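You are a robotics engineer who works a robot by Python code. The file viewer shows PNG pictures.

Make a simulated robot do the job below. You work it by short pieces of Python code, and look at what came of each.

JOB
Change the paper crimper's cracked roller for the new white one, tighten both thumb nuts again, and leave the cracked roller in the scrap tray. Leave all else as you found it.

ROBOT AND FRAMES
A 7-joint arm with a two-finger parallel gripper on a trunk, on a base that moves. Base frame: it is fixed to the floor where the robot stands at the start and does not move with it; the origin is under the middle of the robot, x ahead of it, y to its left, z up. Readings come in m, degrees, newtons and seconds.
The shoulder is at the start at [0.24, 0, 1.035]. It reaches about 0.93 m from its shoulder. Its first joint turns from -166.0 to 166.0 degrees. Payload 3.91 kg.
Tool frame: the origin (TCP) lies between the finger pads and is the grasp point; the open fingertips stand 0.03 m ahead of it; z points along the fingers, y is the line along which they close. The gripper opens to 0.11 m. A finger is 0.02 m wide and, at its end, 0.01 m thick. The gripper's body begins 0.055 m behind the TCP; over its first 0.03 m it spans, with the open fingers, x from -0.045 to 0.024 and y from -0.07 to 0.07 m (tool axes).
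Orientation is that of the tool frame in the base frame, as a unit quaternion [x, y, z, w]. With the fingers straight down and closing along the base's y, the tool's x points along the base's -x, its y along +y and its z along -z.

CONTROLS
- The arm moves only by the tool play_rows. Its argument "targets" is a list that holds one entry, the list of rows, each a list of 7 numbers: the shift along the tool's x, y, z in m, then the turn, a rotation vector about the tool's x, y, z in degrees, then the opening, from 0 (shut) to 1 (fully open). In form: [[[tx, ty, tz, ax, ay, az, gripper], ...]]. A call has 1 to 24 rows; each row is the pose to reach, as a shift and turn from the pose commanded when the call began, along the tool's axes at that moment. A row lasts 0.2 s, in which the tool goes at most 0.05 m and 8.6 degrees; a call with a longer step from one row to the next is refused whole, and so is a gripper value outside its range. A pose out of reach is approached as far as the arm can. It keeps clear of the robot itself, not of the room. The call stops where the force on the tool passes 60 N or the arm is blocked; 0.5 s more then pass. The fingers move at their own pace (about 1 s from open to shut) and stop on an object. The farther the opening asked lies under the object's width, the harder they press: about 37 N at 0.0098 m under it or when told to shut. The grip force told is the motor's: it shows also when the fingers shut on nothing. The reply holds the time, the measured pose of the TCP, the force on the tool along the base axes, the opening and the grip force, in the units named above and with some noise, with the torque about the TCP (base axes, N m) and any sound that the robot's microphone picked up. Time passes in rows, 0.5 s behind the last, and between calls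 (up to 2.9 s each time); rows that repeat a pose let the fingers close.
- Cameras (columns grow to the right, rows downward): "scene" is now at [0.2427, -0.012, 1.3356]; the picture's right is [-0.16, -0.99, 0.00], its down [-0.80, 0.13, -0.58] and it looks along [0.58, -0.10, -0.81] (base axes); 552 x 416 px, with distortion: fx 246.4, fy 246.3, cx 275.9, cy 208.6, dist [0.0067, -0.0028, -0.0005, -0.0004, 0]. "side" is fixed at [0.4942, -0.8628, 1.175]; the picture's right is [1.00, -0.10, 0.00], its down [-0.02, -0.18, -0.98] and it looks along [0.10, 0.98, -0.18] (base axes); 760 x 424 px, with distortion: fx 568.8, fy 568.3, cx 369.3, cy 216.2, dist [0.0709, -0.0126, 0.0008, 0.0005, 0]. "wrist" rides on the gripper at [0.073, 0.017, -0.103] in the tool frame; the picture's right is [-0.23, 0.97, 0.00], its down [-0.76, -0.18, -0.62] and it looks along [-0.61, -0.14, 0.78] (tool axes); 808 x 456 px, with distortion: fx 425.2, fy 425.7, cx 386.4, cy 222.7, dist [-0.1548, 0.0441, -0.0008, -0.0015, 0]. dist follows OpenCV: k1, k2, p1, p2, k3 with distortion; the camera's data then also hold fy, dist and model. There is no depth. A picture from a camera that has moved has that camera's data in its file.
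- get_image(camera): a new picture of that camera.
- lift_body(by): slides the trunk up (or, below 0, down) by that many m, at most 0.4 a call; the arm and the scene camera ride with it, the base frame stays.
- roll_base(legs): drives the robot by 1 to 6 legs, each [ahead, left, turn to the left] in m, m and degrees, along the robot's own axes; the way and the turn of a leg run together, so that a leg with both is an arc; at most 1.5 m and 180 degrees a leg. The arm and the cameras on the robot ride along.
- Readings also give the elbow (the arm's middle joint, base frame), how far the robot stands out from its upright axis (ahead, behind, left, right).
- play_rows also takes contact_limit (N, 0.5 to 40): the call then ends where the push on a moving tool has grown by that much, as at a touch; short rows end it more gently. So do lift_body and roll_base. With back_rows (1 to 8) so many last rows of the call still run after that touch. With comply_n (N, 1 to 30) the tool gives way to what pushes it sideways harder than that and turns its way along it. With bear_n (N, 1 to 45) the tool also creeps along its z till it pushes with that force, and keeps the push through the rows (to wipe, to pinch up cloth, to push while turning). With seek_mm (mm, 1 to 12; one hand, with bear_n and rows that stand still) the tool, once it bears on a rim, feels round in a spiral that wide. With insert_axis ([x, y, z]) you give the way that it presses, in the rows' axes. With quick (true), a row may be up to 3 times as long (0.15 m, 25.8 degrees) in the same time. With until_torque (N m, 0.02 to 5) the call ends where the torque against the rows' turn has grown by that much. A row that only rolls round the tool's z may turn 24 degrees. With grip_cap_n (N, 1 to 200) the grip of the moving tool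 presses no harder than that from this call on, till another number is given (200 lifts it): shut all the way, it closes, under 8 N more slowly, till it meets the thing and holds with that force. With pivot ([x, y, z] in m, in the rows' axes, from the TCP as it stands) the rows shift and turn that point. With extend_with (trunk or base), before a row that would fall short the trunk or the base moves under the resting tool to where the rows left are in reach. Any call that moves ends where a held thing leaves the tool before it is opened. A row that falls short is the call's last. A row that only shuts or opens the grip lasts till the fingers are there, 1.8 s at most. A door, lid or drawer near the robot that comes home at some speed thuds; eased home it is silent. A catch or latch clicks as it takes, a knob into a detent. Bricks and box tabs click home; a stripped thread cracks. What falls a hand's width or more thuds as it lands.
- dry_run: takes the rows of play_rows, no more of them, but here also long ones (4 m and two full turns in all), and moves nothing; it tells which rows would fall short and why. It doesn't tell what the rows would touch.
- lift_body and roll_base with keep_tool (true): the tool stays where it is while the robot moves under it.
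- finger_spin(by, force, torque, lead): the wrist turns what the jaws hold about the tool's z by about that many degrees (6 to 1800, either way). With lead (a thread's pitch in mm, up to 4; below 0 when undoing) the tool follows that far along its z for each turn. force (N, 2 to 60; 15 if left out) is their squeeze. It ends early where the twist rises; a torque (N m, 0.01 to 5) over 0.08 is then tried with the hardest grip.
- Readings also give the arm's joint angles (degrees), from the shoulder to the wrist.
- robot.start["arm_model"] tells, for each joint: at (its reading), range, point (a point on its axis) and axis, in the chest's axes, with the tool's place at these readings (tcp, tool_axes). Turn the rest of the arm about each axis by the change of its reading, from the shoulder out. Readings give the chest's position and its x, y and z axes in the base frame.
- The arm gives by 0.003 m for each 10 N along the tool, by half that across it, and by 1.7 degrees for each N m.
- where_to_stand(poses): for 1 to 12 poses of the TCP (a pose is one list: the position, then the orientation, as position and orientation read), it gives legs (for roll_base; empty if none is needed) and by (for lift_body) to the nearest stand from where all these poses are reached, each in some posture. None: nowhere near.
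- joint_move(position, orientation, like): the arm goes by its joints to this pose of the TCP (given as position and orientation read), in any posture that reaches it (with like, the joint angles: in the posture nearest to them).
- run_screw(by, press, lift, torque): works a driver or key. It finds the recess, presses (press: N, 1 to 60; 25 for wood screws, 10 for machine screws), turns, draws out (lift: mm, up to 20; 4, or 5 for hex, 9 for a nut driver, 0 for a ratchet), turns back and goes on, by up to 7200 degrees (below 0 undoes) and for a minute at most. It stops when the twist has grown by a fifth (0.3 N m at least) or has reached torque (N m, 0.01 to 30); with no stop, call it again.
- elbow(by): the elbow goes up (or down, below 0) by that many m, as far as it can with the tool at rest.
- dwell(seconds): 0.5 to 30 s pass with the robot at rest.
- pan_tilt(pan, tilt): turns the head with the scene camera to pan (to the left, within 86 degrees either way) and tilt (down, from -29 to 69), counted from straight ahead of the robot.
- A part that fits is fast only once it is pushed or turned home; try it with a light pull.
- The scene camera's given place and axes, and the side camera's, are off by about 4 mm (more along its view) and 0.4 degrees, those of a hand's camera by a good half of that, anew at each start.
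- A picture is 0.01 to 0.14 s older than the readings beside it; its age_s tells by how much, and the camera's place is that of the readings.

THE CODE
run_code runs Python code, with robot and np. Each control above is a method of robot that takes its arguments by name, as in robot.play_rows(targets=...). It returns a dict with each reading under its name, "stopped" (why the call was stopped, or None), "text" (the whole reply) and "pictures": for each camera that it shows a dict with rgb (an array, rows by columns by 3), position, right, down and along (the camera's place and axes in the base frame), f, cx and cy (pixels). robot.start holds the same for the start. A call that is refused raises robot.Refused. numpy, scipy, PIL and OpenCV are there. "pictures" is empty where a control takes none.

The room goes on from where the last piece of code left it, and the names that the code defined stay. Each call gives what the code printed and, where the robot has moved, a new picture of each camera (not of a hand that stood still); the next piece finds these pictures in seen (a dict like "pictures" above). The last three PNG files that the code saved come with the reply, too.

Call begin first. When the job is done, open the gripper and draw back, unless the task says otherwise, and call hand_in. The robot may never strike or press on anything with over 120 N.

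Request:
begin()

```text
The code runs in /workdir/runs/start0.
clock: 0.0
position: [0.3584, -0.3206, 1.1781]
orientation: [0.0, 1.0, 0.001, 0.0]
force: [1.0, 0.3, 1.1]
wrist_torque: [-0.02, 0.0, 0.02]
gripper_width: 0.11
grasp_force: 0.0
joint angles: [7.1, 115.6, 50.9, 106.2, 50.6, 115.2, 48.3]
elbow: [0.5471, -0.0666, 1.2126]
trunk travel left (down, up): [-0.55, 0.132]
robot x, y, heading: [0.0017, -0.001, 0.1]
stands out: [0.624, 0.34, 0.34, 0.39]
chest position: [0.1403, 0.0003, 1.0358]
chest axes: [[1.0, 0.0, 0.0], [0.0, 1.0, 0.0], [0.0, 0.0, 1.0]]
head pan, tilt: [-9.4, 54.2]
at 0 s; pictures: scene, wrist, side
```

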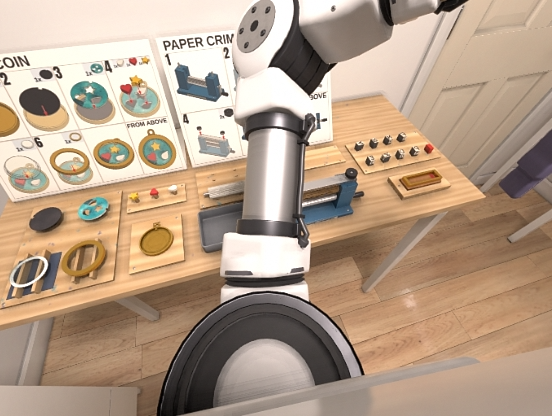

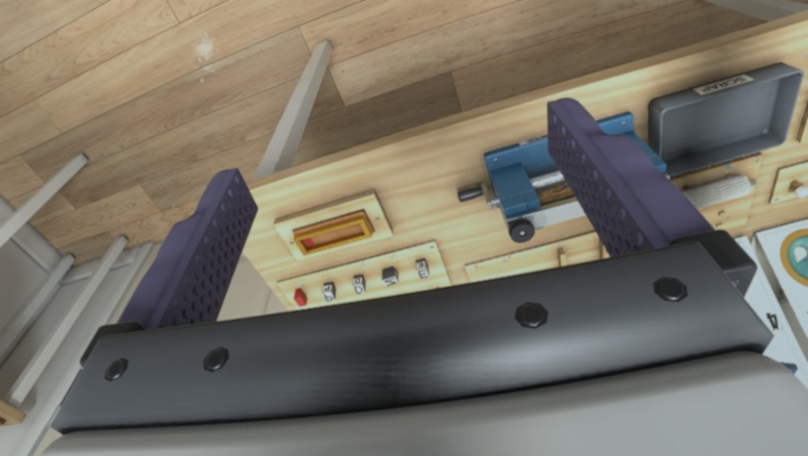

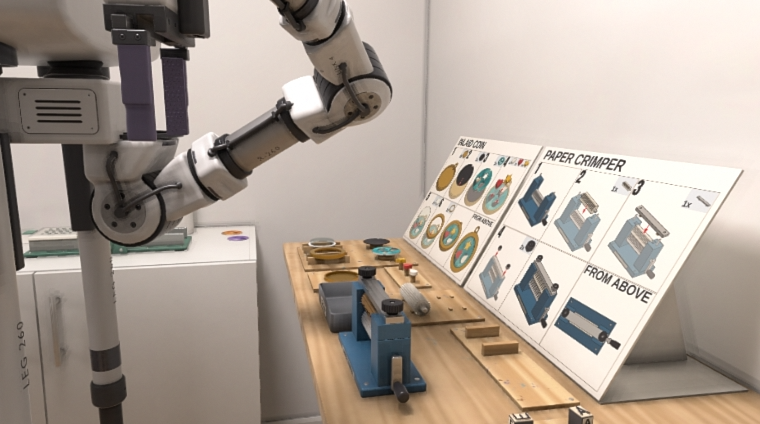

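```python
import numpy as np, cv2, os
from PIL import Image
print(robot.start.keys())
for k,v in robot.start.items():
    if k!='pictures': print(k,v)
for k,p in robot.start['pictures'].items():
    print(k,{a:b for a,b in p.items() if a!='rgb'})
def crop(p,x0,y0,x1,y1,s,name):
    im=Image.fromarray(p['rgb'][y0:y1,x0:x1]).resize((int((x1-x0)*s),int((y1-y0)*s)),Image.BICUBIC); im.save(name)
crop(robot.start['pictures']['side'],440,130,760,424,4,'a.png')
crop(robot.start['pictures']['side'],290,230,600,424,4,'b.png')
print(os.listdir('.'))
```

```text
dict_keys(['stopped', 'text', 'clock', 'position', 'orientation', 'force', 'wrist_torque', 'gripper_width', 'grasp_force', 'joint angles', 'elbow', 'trunk travel left (down, up)', 'robot x, y, heading', 'stands out', 'chest position', 'chest axes', 'head pan, tilt', 'pictures', 'arm_model'])
stopped None
text clock: 0.0
position: [0.3584, -0.3206, 1.1781]
orientation: [0.0, 1.0, 0.001, 0.0]
force: [1.0, 0.3, 1.1]
wrist_torque: [-0.02, 0.0, 0.02]
gripper_width: 0.11
grasp_force: 0.0
joint angles: [7.1, 115.6, 50.9, 106.2, 50.6, 115.2, 48.3]
elbow: [0.5471, -0.0666, 1.2126]
trunk travel left (down, up): [-0.55, 0.132]
robot x, y, heading: [0.0017, -0.001, 0.1]
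stands out: [0.624, 0.34, 0.34, 0.39]
chest position: [0.1403, 0.0003, 1.0358]
chest axes: [[1.0, 0.0, 0.0], [0.0, 1.0, 0.0], [0.0, 0.0, 1.0]]
head pan, tilt: [-9.4, 54.2]
clock 0.0
position [0.3584, -0.3206, 1.1781]
orientation [0.0, 1.0, 0.001, 0.0]
force [1.0, 0.3, 1.1]
wrist_torque [-0.02, 0.0, 0.02]
gripper_width 0.11
grasp_force 0.0
joint angles [7.1, 115.6, 50.9, 106.2, 50.6, 115.2, 48.3]
elbow [0.5471, -0.0666, 1.2126]
trunk travel left (down, up) [-0.55, 0.132]
robot x, y, heading [0.0017, -0.001, 0.1]
stands out [0.624, 0.34, 0.34, 0.39]
chest position [0.1403, 0.0003, 1.0358]
chest axes [[1.0, 0.0, 0.0], [0.0, 1.0, 0.0], [0.0, 0.0, 1.0]]
head pan, tilt [-9.4, 54.2]
arm_model {'at': [7.13, 115.59, 50.86, 106.25, 50.63, 115.16, 48.28], 'range': [[-164.0, 164.0], [-66.0, 124.0], [-147.0, 147.0], [2.0, 147.0], [-164.0, 164.0], [-115.0, 115.0], [-172.0, 172.0]], 'point': [[0.1, 0.0, 0.1], [0.1, 0.0, 0.0], [0.1967, -0.0121, 0.0467], [0.4092, -0.0662, 0.1756], [0.3665, -0.1551, 0.2449], [0.219, -0.3203, 0.3491], [0.219, -0.3204, 0.2791]], 'axis': [[0.0, 0.0, -1.0], [-0.1241, -0.9923, 0.0], [0.8949, -0.1119, 0.432], [0.2541, -0.6679, -0.6995], [-0.6025, -0.6751, 0.4257], [0.7461, -0.6658, 0.0], [-0.0004, -0.0004, -1.0]], 'slides': [False, False, False, False, False, False, False], 'tcp': [0.2189, -0.3204, 0.1441], 'tool_axes': [[-1.0, 0.0005, 0.0004], [0.0005, 1.0, -0.0004], [-0.0004, -0.0004, -1.0]]}
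scene {'position': array([ 0.2427, -0.012 ,  1.3356]), 'right': array([-0.1631, -0.9866,  0.    ]), 'down': array([-0.8004,  0.1323, -0.5847]), 'along': array([ 0.5769, -0.0953, -0.8113]), 'f': 246.4, 'cx': 275.9, 'cy': 208.6, 'fy': 246.3, 'dist': array([ 0.0067, -0.0028, -0.0005, -0.0004,  0.    ]), 'model': 'radial', 'age_s': 0.093}
wrist {'position': array([ 0.2861, -0.3034,  1.2819]), 'right': array([ 0.2278,  0.9737, -0.001 ]), 'down': array([ 0.7618, -0.1776,  0.623 ]), 'along': array([ 0.6064, -0.1427, -0.7822]), 'f': 425.2, 'cx': 386.4, 'cy': 222.7, 'fy': 425.7, 'dist': array([-0.1548,  0.0441, -0.0008, -0.0015,  0.    ]), 'model': 'radial', 'age_s': 0.081}
side {'position': array([ 0.4942, -0.8628,  1.175 ]), 'right': array([ 0.9953, -0.0971,  0.    ]), 'down': array([-0.0179, -0.1835, -0.9829]), 'along': array([ 0.0954,  0.9782, -0.1844]), 'f': 568.8, 'cx': 369.3, 'cy': 216.2, 'fy': 568.3, 'dist': array([ 0.0709, -0.0126,  0.0008,  0.0005,  0.    ]), 'model': 'radial', 'age_s': 0.106}
['now.json', '.link', '.new', 'a.png', '.mark', '.shown', 'printed.txt', 'pics', 'b.png']
at 0 s; pictures: a.png, b.png
```

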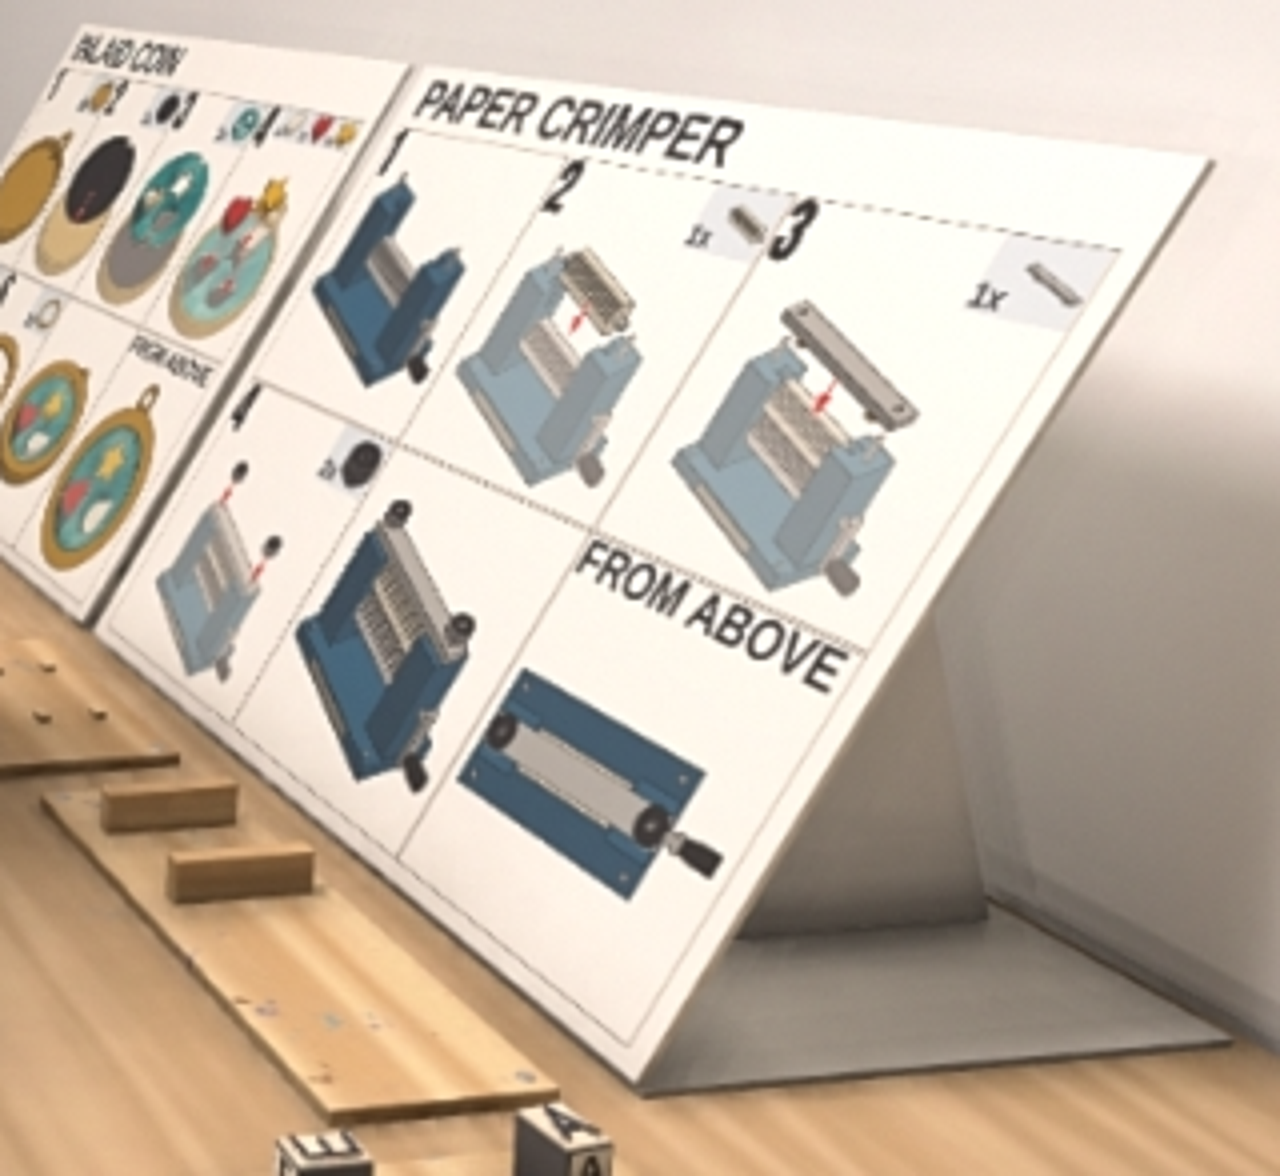

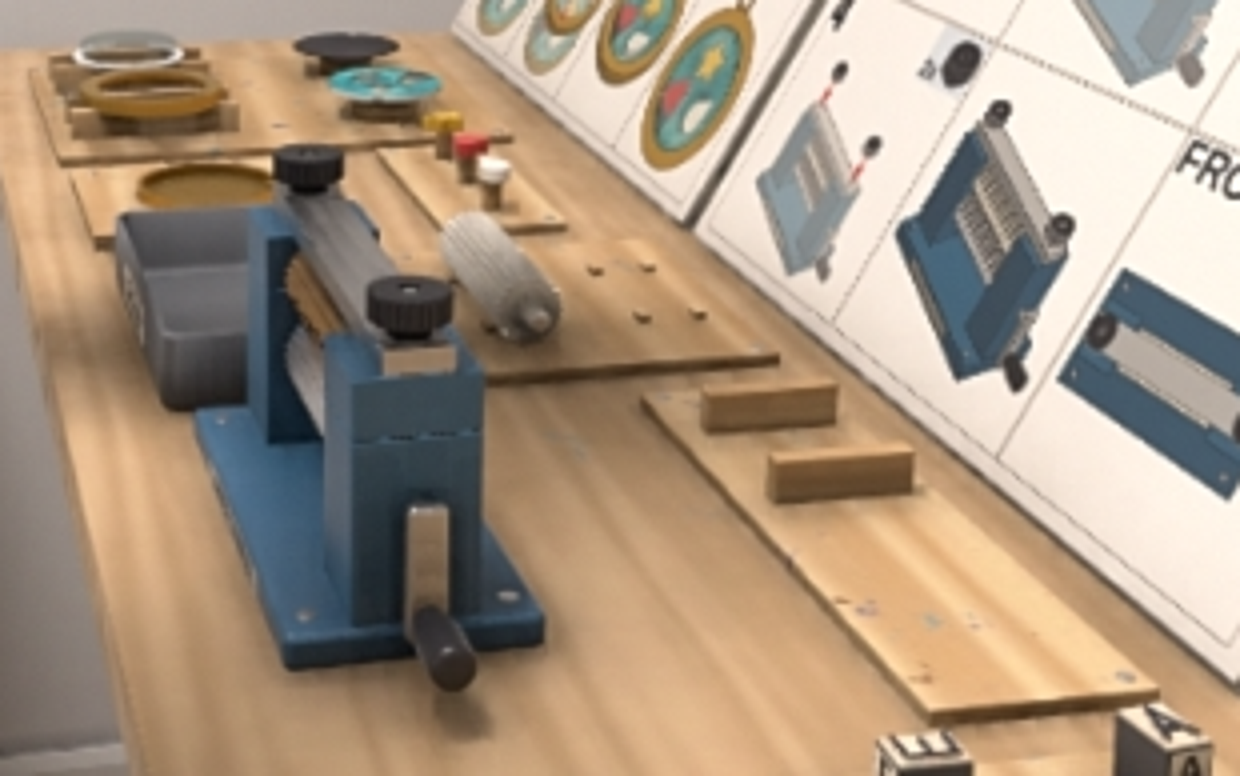

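```python
from scipy.spatial.transform import Rotation as R
def Kd(p): return np.array([[p['f'],0,p['cx']],[0,p.get('fy',p['f']),p['cy']],[0,0,1.]]), np.array(p['dist'],float)
def Rc(p): return np.stack([p['right'],p['down'],p['along']],1)
def ray(p,u,v):
    K,d=Kd(p)
    x=cv2.undistortPointsIter(np.array([[[u,v]]],float),K,d,None,None,(cv2.TERM_CRITERIA_COUNT|cv2.TERM_CRITERIA_EPS,100,1e-9))[0,0]
    r=Rc(p)@np.array([x[0],x[1],1.]); return np.array(p['position']),r/np.linalg.norm(r)
def proj(p,X):
    K,d=Kd(p); X=np.atleast_2d(np.array(X,float))
    c=(X-p['position'])@Rc(p)
    return cv2.projectPoints(c,np.zeros(3),np.zeros(3),K,d)[0][:,0].squeeze()
def tri(obs):
    A=np.zeros((3,3));b=np.zeros(3)
    for p,u,v in obs:
        o,r=ray(p,u,v); M=np.eye(3)-np.outer(r,r); A+=M;b+=M@o
    X=np.linalg.solve(A,b)
    return X,[np.round(proj(p,X)-[u,v],1) for p,u,v in obs]
def onz(p,u,v,z):
    o,r=ray(p,u,v); return o+r*(z-o[2])/r[2]
np.set_printoptions(precision=4,suppress=True,linewidth=150)
P0=robot.start['pictures']
print(tri([(P0['side'],392.5,302),(P0['scene'],351,172),(P0['wrist'],521,231)]))
crop(P0['scene'],160,100,480,270,4,'a.png')
crop(P0['wrist'],420,50,808,300,3.5,'b.png')
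```

```text
(array([ 0.5832, -0.2315,  0.9532]), [array([0.1, 0.1]), array([0.1, 0.2]), array([0.4, 0.3])])
at 0 s; pictures: a.png, b.png
```

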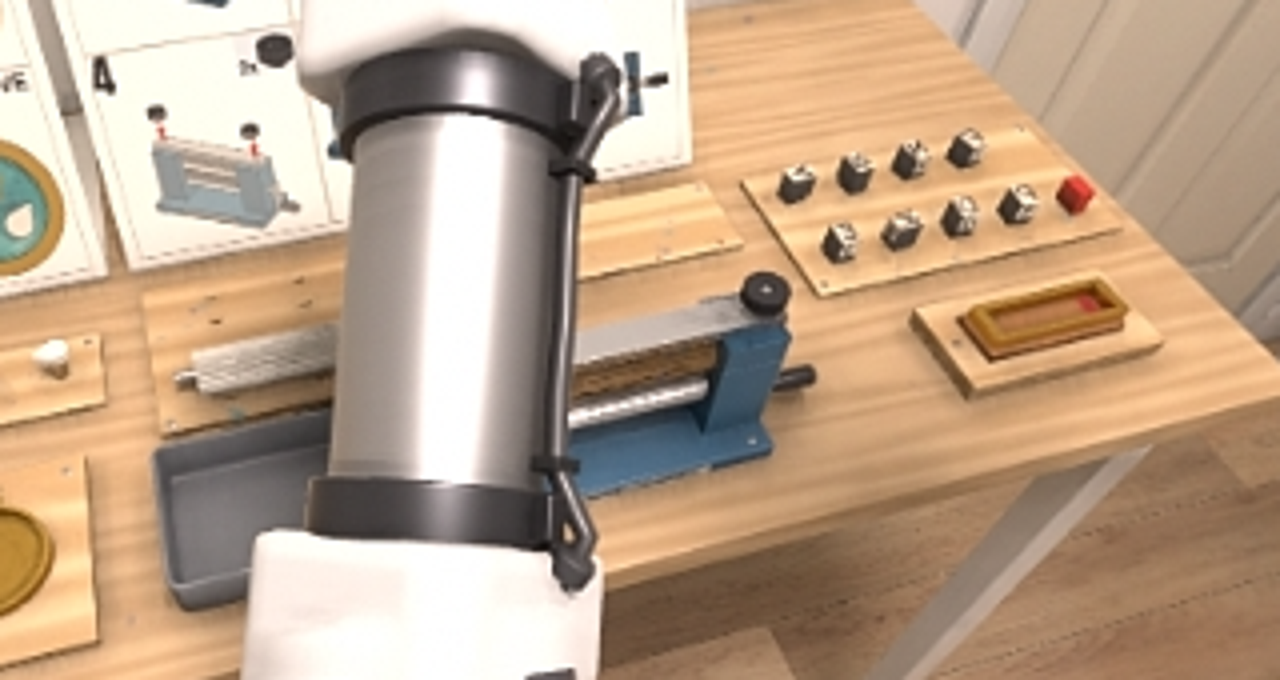

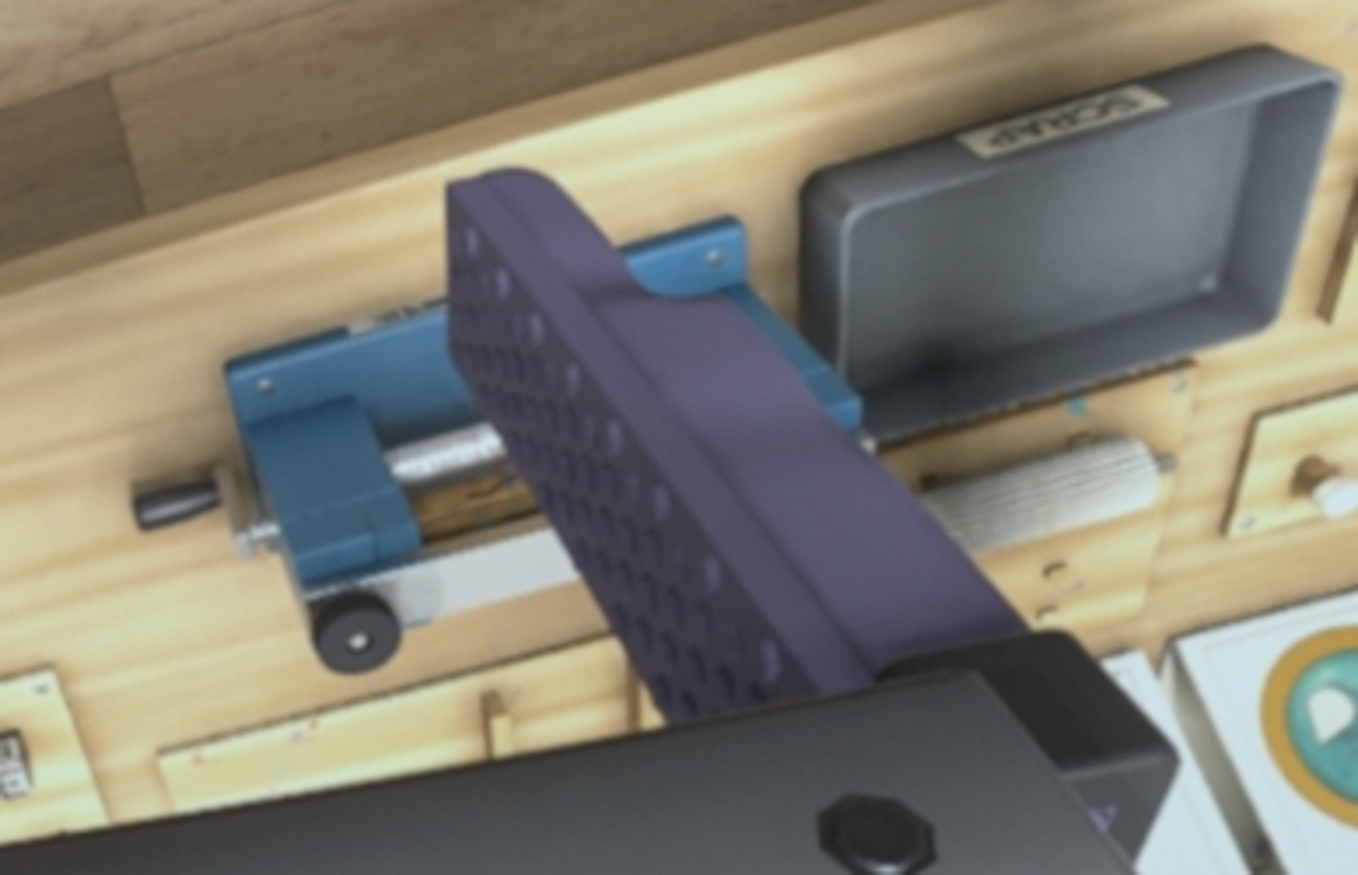

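```python
S={'last':robot.start}
def upd(r):
    S['last']=r; return r
def pose():
    r=S['last']; return np.array(r['position'],float),R.from_quat(r['orientation'])
RD=R.from_quat([0,1,0,0])
def ori(yaw=0,tilt=0,roll=0):
    # yaw about base z; tilt about tool y ; roll about tool x
    return R.from_euler('z',yaw,degrees=True)*RD*R.from_euler('y',tilt,degrees=True)*R.from_euler('x',roll,degrees=True)
S['g']=1.0
def mkrows(p,Rt=None,g=None,step=0.035,astep=7,n=None,p0=None,R0=None):
    pp,RR=pose()
    if p0 is None:p0=pp
    if R0 is None:R0=RR
    if Rt is None:Rt=R0
    if g is None:g=S['g']
    d=R0.inv().apply(np.array(p,float)-p0); rv=(R0.inv()*Rt).as_rotvec(degrees=True)
    if n is None:n=max(1,int(np.ceil(max(np.linalg.norm(d)/step,np.linalg.norm(rv)/astep))))
    return [[*(d*(i+1)/n),*(rv*(i+1)/n),g] for i in range(n)]
def brief(r):
    ks=['clock','position','orientation','force','wrist_torque','gripper_width','grasp_force','joint angles']
    print(' | '.join(f"{r.get(k)}" for k in ks),'| stopped:',r.get('stopped'))
    known=('clock','position','orientation','force:','wrist_torque','gripper_width','grasp_force','joint angles','elbow','trunk travel','robot x','stands out','chest ','head pan')
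    for l in r['text'].split('\n'):
        if not l.startswith(known): print('   >',l)
def play(rows,**kw):
    r=upd(robot.play_rows(targets=[[[float(x) for x in row] for row in rows]],**kw)); S['g']=rows[-1][6]; brief(r); return r
def go(p,Rt=None,g=None,step=0.035,astep=7,**kw):
    for it in range(5):
        rows=mkrows(p,Rt,g,step,astep)
        r=play(rows[:24],**kw)
        if len(rows)<=24 or r['stopped']: break
    return r
def dry(p,Rt):
    r=robot.dry_run(targets=[[[float(x) for x in row] for row in mkrows(p,Rt,step=0.045,astep=8)[:24]]]); print(r['text'])
dry([0.55,-0.2,1.1],ori())
for ps in ([0.583,-0.23,0.95],[0.583,-0.03,0.95],[0.68,0.1,0.87]):
    print(robot.where_to_stand(poses=[ps+list(ori().as_quat()),ps+list(ori(90).as_quat()),ps+list(ori(-90).as_quat())])['text'])
```

```text
every row is in reach
legs: []
by: 0.0
legs: []
by: 0.0
legs: []
by: 0.0
at 0 s; pictures: scene, wrist, side
```

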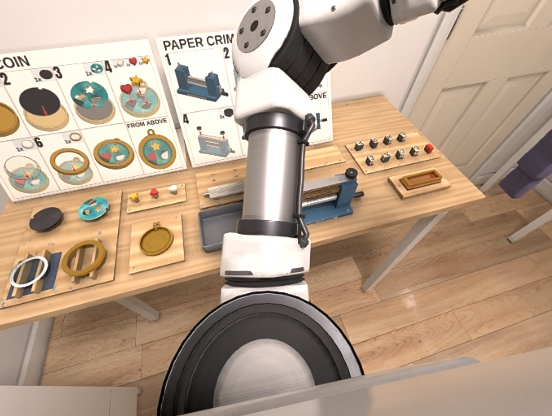

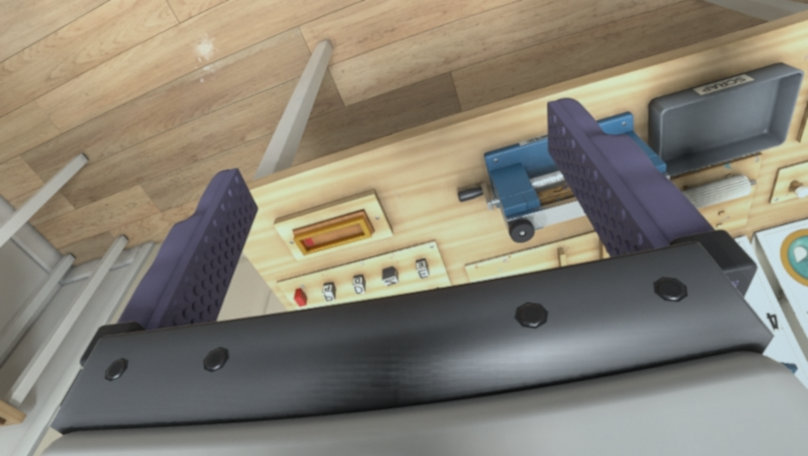

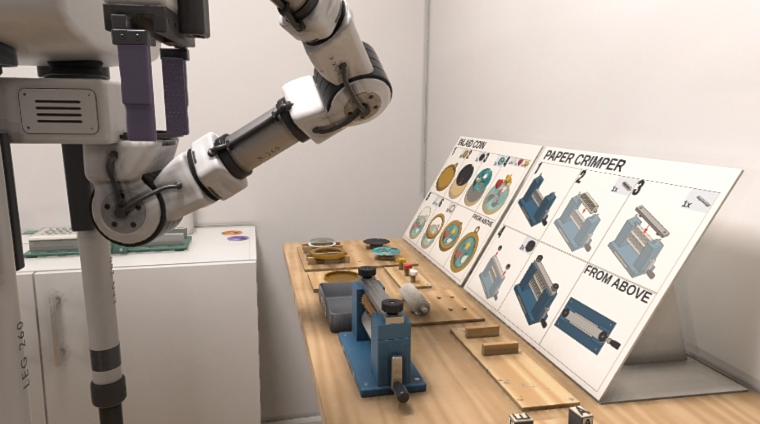

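```python
r=upd(robot.lift_body(by=0.10)); brief(r)
r=go([0.57,-0.2,1.10],ori())
print(r['elbow'],r['chest position'])
```

```text
1.8 | [0.3604, -0.3217, 1.2777] | [0.0, 1.0, 0.001, -0.001] | [-0.2, -0.4, 0.1] | [0.01, 0.02, -0.03] | 0.11 | 0.0 | [7.1, 115.5, 50.8, 106.3, 50.7, 115.2, 48.2] | stopped: None
4.0 | [0.5655, -0.1977, 1.1029] | [0.001, 1.0, 0.001, -0.001] | [-0.3, 0.7, 0.9] | [0.0, 0.02, 0.01] | 0.11 | 0.1 | [-32.1, 104.3, 69.6, 120.1, 67.0, 99.6, 87.4] | stopped: None
   > joints allow a turn about the tool's z of: [90.0, -270.0]
[0.5511, 0.154, 1.2357] [0.14, 0.0, 1.1322]
at 4 s; pictures: scene, wrist, side
```

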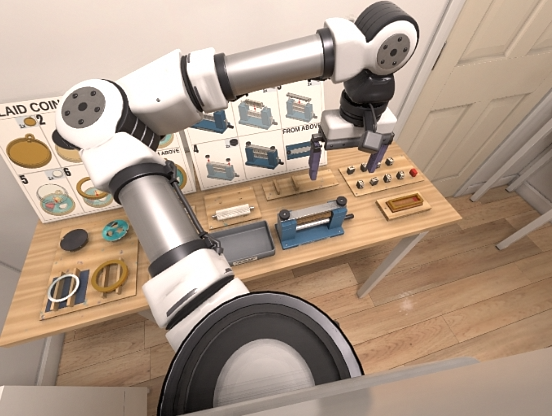

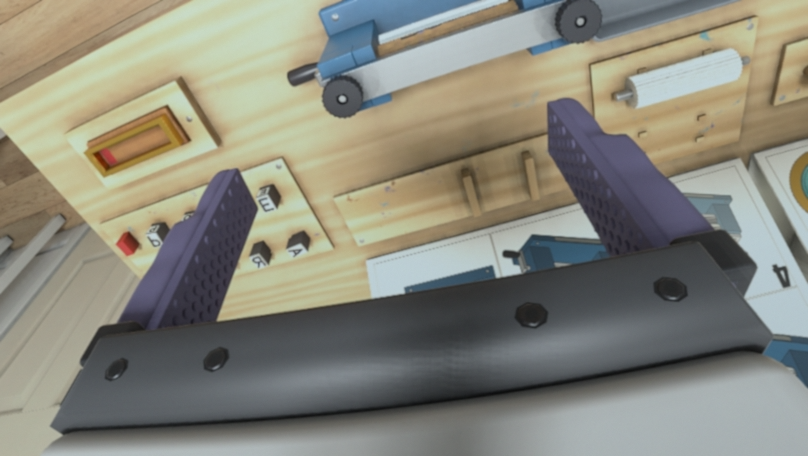

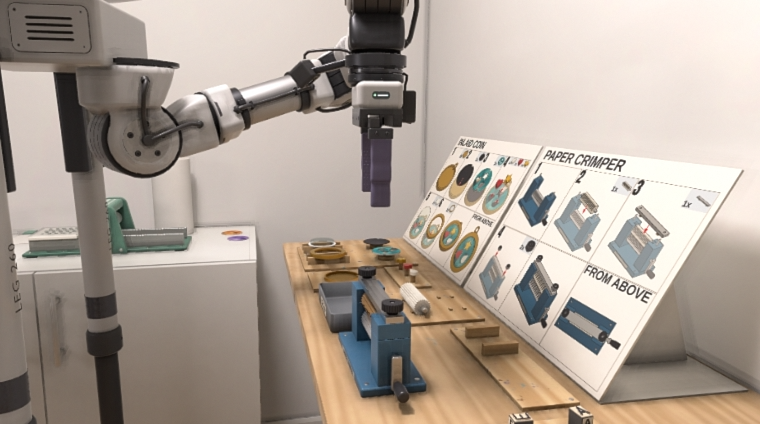

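```python
V={}
V['a']=seen['wrist']; V['a_scene']=seen['scene']; V['side']=seen['side']
for i in range(3):
    r=upd(robot.dwell(seconds=0.5)); brief(r)
r=go([0.53,-0.15,1.04],ori())
print(r['pictures'].keys())
def pic(cam='wrist'):
    r=robot.get_image(camera=cam); return r['pictures'][cam]
V['b']=pic()
Image.fromarray(V['b']['rgb']).resize((1616,912),Image.BICUBIC).save('a.png')
print(V['b']['position'])
```

```text
4.5 | [0.5653, -0.1979, 1.1031] | [0.0, 1.0, 0.001, 0.0] | [-0.1, -0.3, -0.3] | [-0.03, -0.01, 0.05] | 0.11 | 0.0 | [-32.0, 104.3, 69.6, 120.2, 67.1, 99.6, 87.3] | stopped: None
   > mean force: [0.08, 0.09, 0.02]
5.0 | [0.5653, -0.1978, 1.103] | [0.0, 1.0, 0.001, 0.0] | [-0.6, 0.6, 0.3] | [0.01, 0.01, -0.02] | 0.11 | 0.0 | [-32.0, 104.3, 69.6, 120.2, 67.1, 99.6, 87.3] | stopped: None
   > mean force: [0.29, 0.18, -0.07]
5.5 | [0.5653, -0.1978, 1.1031] | [0.0, 1.0, 0.001, 0.0] | [-0.3, -0.1, 0.0] | [0.01, -0.01, -0.01] | 0.11 | 0.2 | [-32.0, 104.3, 69.6, 120.2, 67.1, 99.6, 87.3] | stopped: None
   > mean force: [0.41, -0.08, 0.26]
6.5 | [0.5325, -0.1489, 1.0387] | [0.0, 1.0, 0.0, 0.0] | [0.7, 0.9, 0.1] | [0.0, 0.02, -0.02] | 0.11 | 0.1 | [-41.6, 98.5, 73.3, 134.0, 72.3, 95.7, 85.4] | stopped: None
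   > joints allow a turn about the tool's z of: [90.0, -260.0]
dict_keys([])
[ 0.4591 -0.1325  1.1418]
at 6 s; pictures: scene, wrist, side, a.png
```

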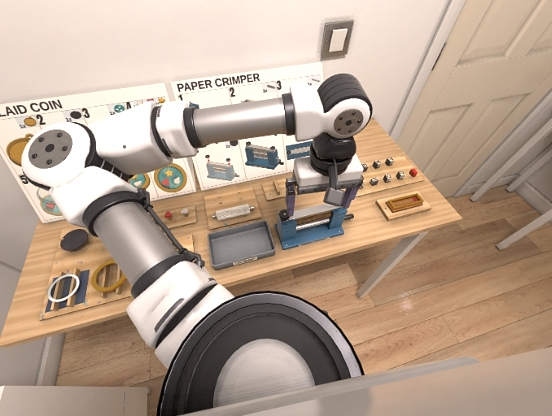

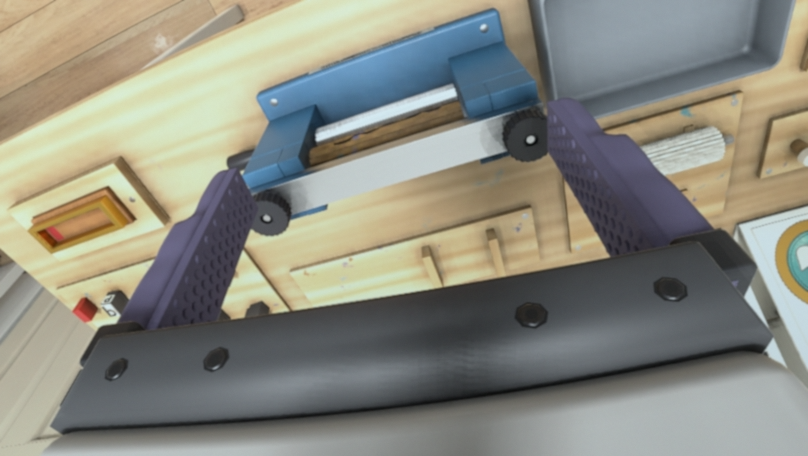

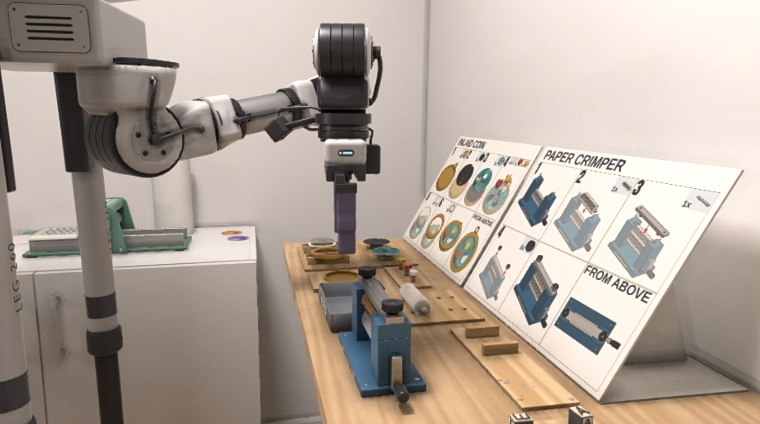

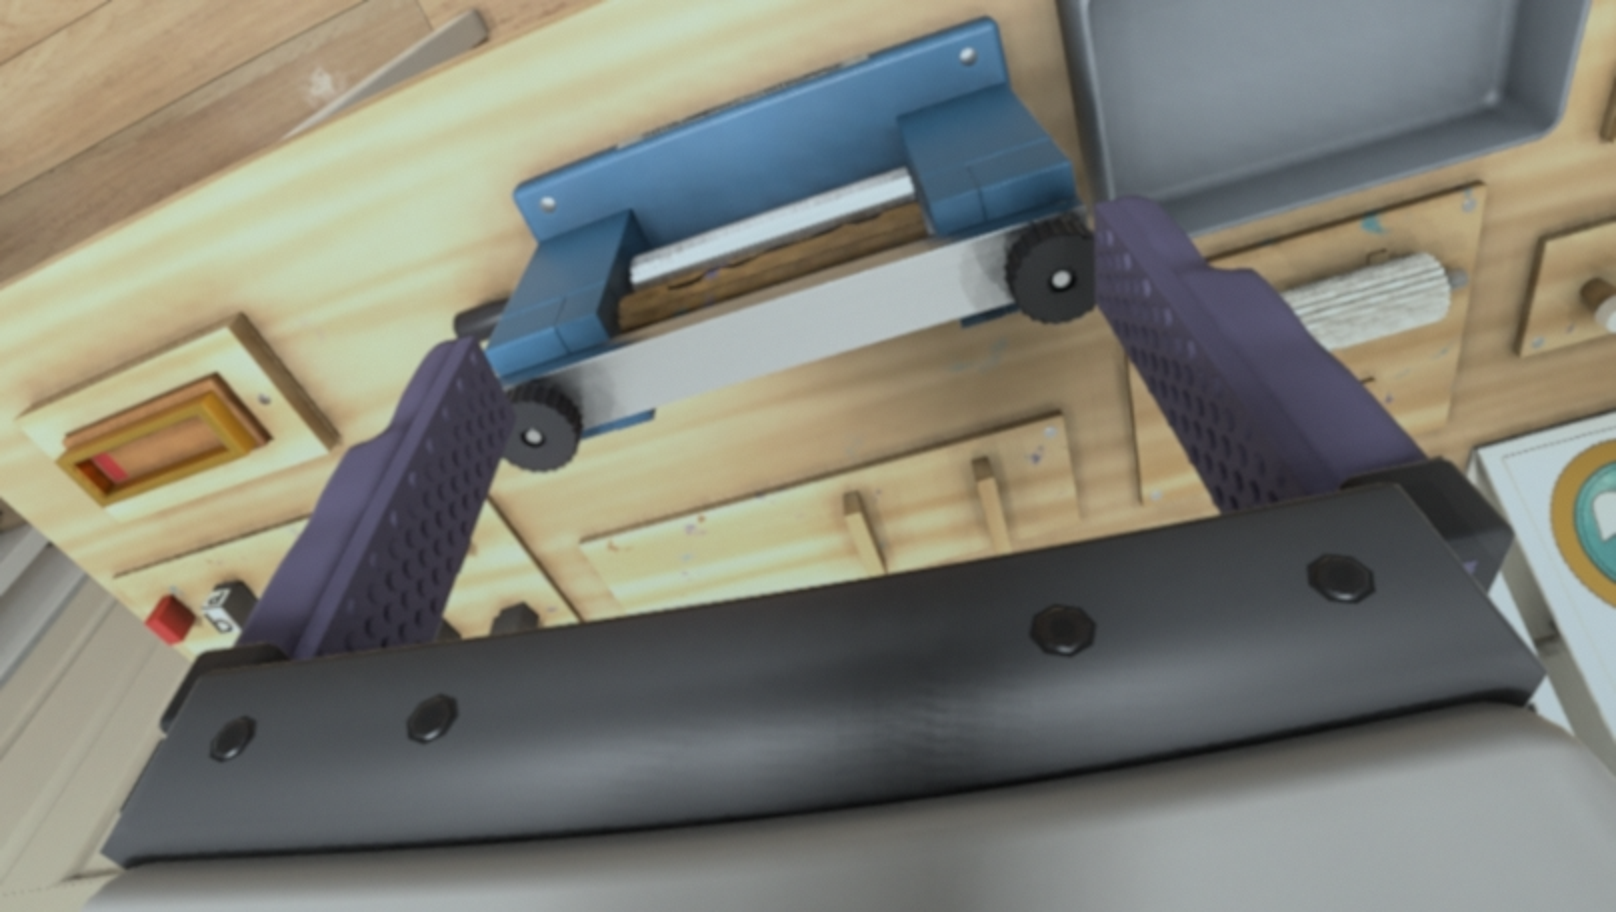

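```python
def snap(name,cam='wrist'):
    r=robot.get_image(camera=cam); p=dict(r['pictures'][cam])
    pp,RR=pose()
    if 'position' in r: pp=np.array(r['position']);RR=R.from_quat(r['orientation'])
    p['tcp']=pp;p['Rt']=RR; V[name]=p; return p
def show(p,name,s=2,box=None):
    if box is None: box=(0,0,p['rgb'].shape[1],p['rgb'].shape[0])
    crop(p,*box,s,name)
print(robot.get_image(camera='wrist')['text'])
snap('b')
r=go([0.56,-0.20,1.03],ori(45)); print(r['robot x, y, heading'],r['chest position'])
show(snap('c'),'a.png')
r=go([0.58,-0.22,1.03],ori(90)); print(r['robot x, y, heading'],r['chest position'])
show(snap('d'),'b.png')
```

```text
taken
8.3 | [0.5609, -0.2033, 1.0291] | [-0.382, 0.924, -0.003, 0.002] | [-0.7, 0.7, -0.6] | [0.0, 0.02, 0.0] | 0.11 | 0.0 | [-32.9, 104.8, 80.4, 125.7, 72.7, 88.8, 41.1] | stopped: None
   > joints allow a turn about the tool's z of: [130.0, -220.0]
[0.0017, -0.001, 0.1] [0.1399, 0.0001, 1.1323]
10.1 | [0.5806, -0.2195, 1.0302] | [0.708, -0.707, -0.002, 0.001] | [0.3, 0.3, 0.8] | [0.0, 0.02, -0.02] | 0.11 | 0.1 | [-30.2, 108.3, 84.2, 121.0, 71.2, 85.4, -0.9] | stopped: None
   > joints allow a turn about the tool's z of: [170.0, -170.0]
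[0.0017, -0.001, 0.1] [0.1399, -0.0001, 1.1366]
at 10 s; pictures: scene, wrist, side, a.png, b.png
```

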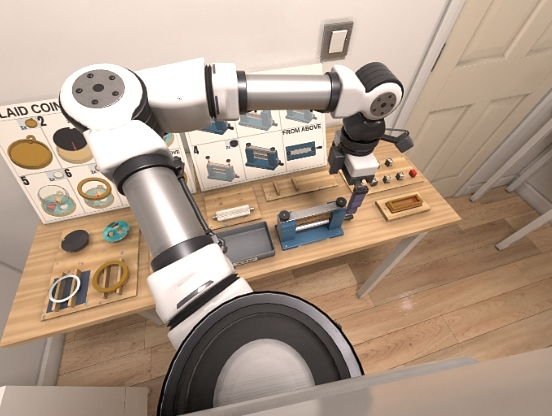

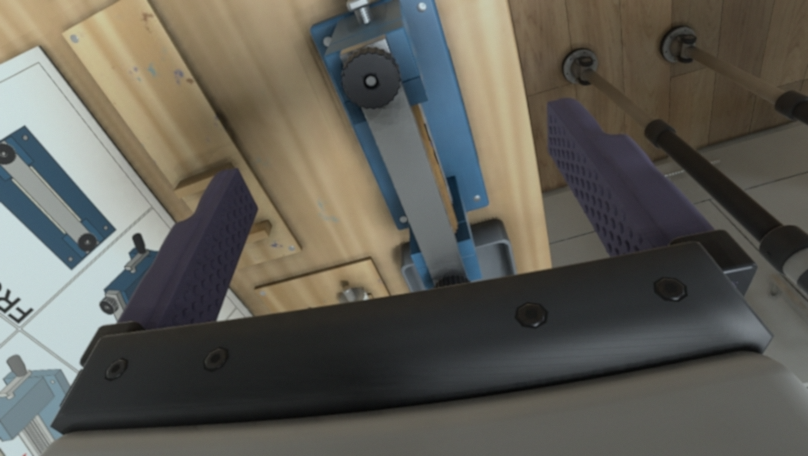

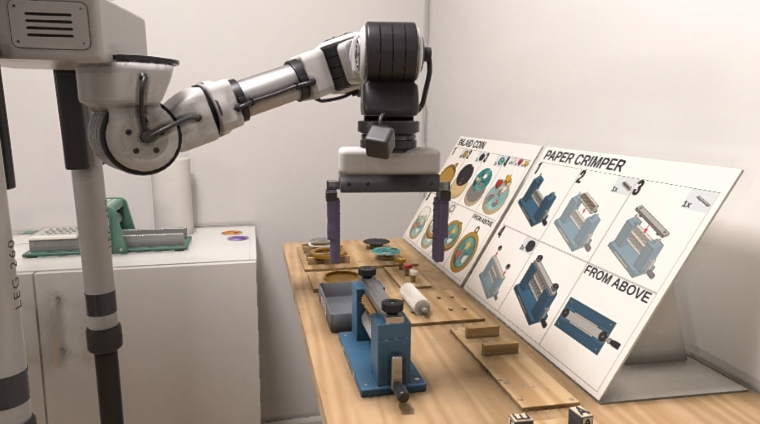

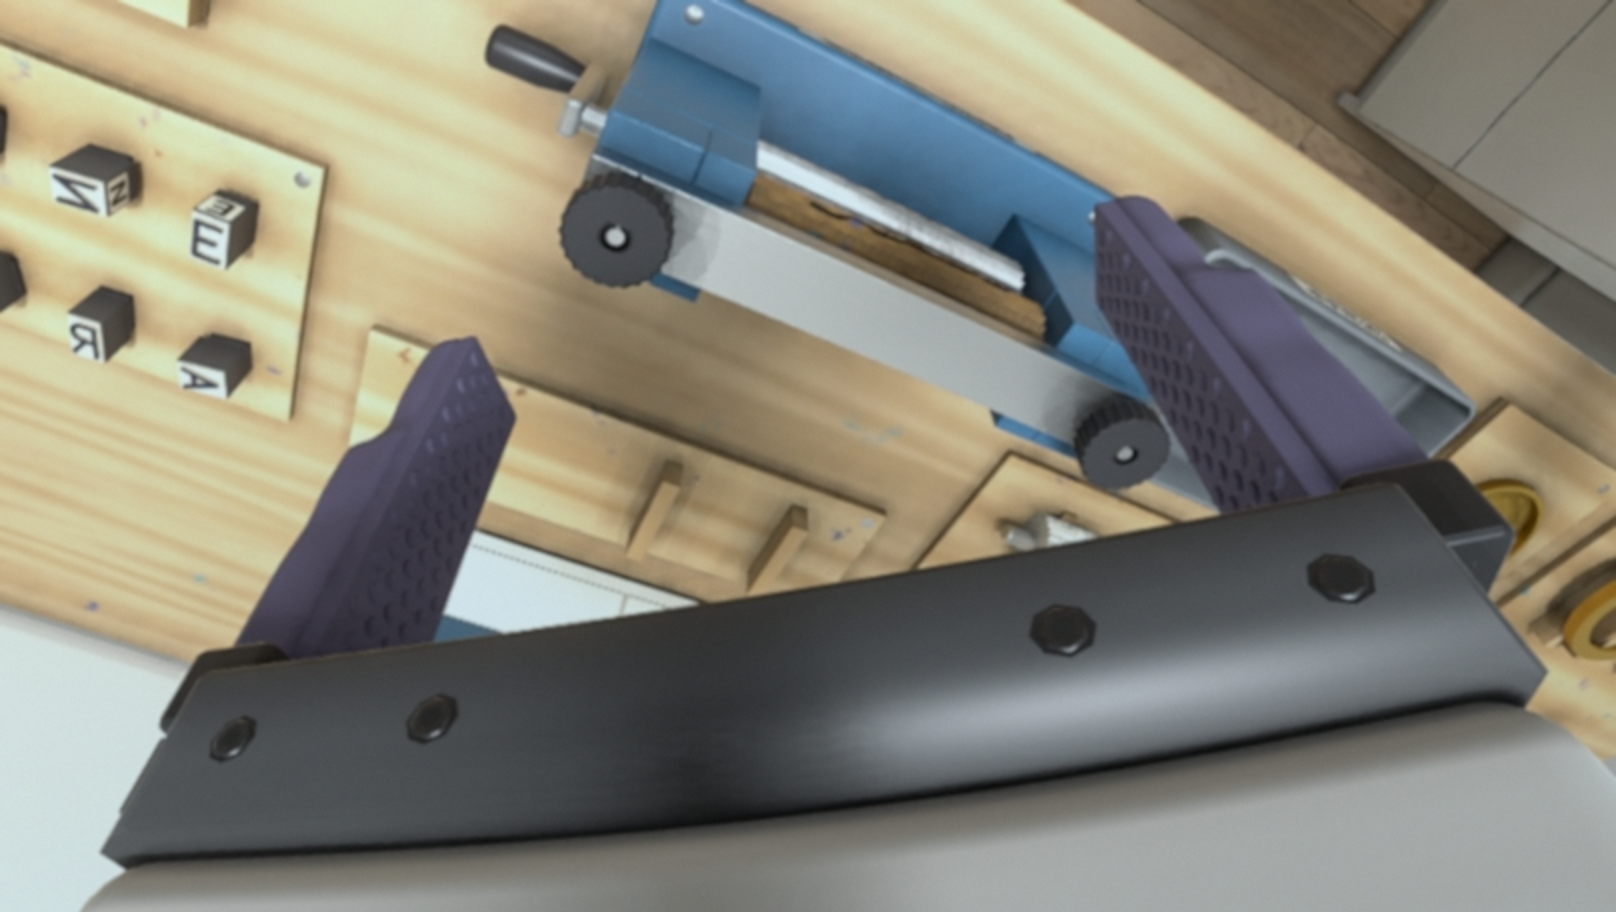

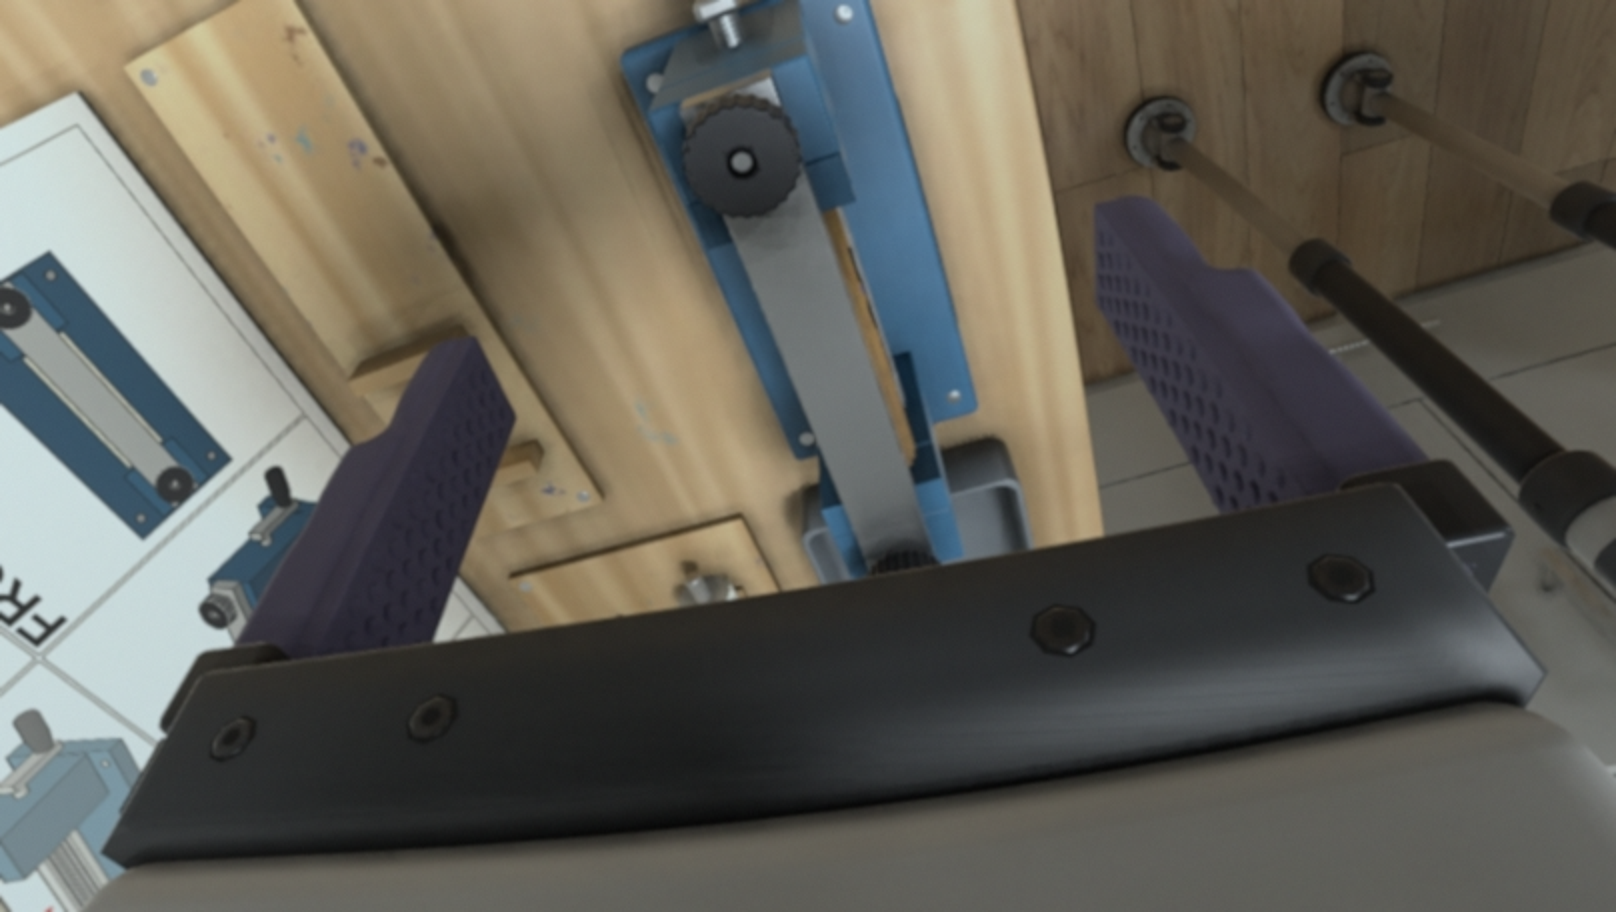

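```python
r=go([0.58,-0.07,1.03],ori(90))
show(snap('e'),'a.png')
r=go([0.61,-0.11,1.04],ori(160))
show(snap('f'),'b.png')
r=go([0.64,0.02,1.0],ori(90))
show(snap('g'),'c.png')
```

```text
11.6 | [0.5793, -0.0707, 1.0304] | [0.708, -0.707, 0.0, 0.001] | [0.6, -1.2, -1.3] | [-0.02, 0.01, 0.03] | 0.11 | 0.1 | [-56.9, 104.9, 78.9, 131.4, 71.4, 88.1, 14.3] | stopped: None
   > joints allow a turn about the tool's z of: [160.0, -190.0]
14.0 | [0.6103, -0.1103, 1.0399] | [0.985, -0.171, -0.001, 0.001] | [-0.4, 0.1, 0.3] | [0.01, 0.0, -0.02] | 0.11 | 0.0 | [-48.6, 108.7, 81.6, 123.7, 69.8, 86.4, -56.1] | stopped: None
   > joints allow a turn about the tool's z of: [230.0, -120.0]
16.7 | [0.6426, 0.0218, 0.9975] | [-0.703, 0.711, 0.001, 0.001] | [-0.7, -0.7, 0.4] | [0.02, -0.04, 0.0] | 0.11 | 0.0 | [-64.6, 96.5, 82.5, 122.3, 80.6, 93.0, 32.2] | stopped: None
   > joints allow a turn about the tool's z of: [140.0, -210.0]
at 17 s; pictures: scene, wrist, side, a.png, b.png, c.png
```

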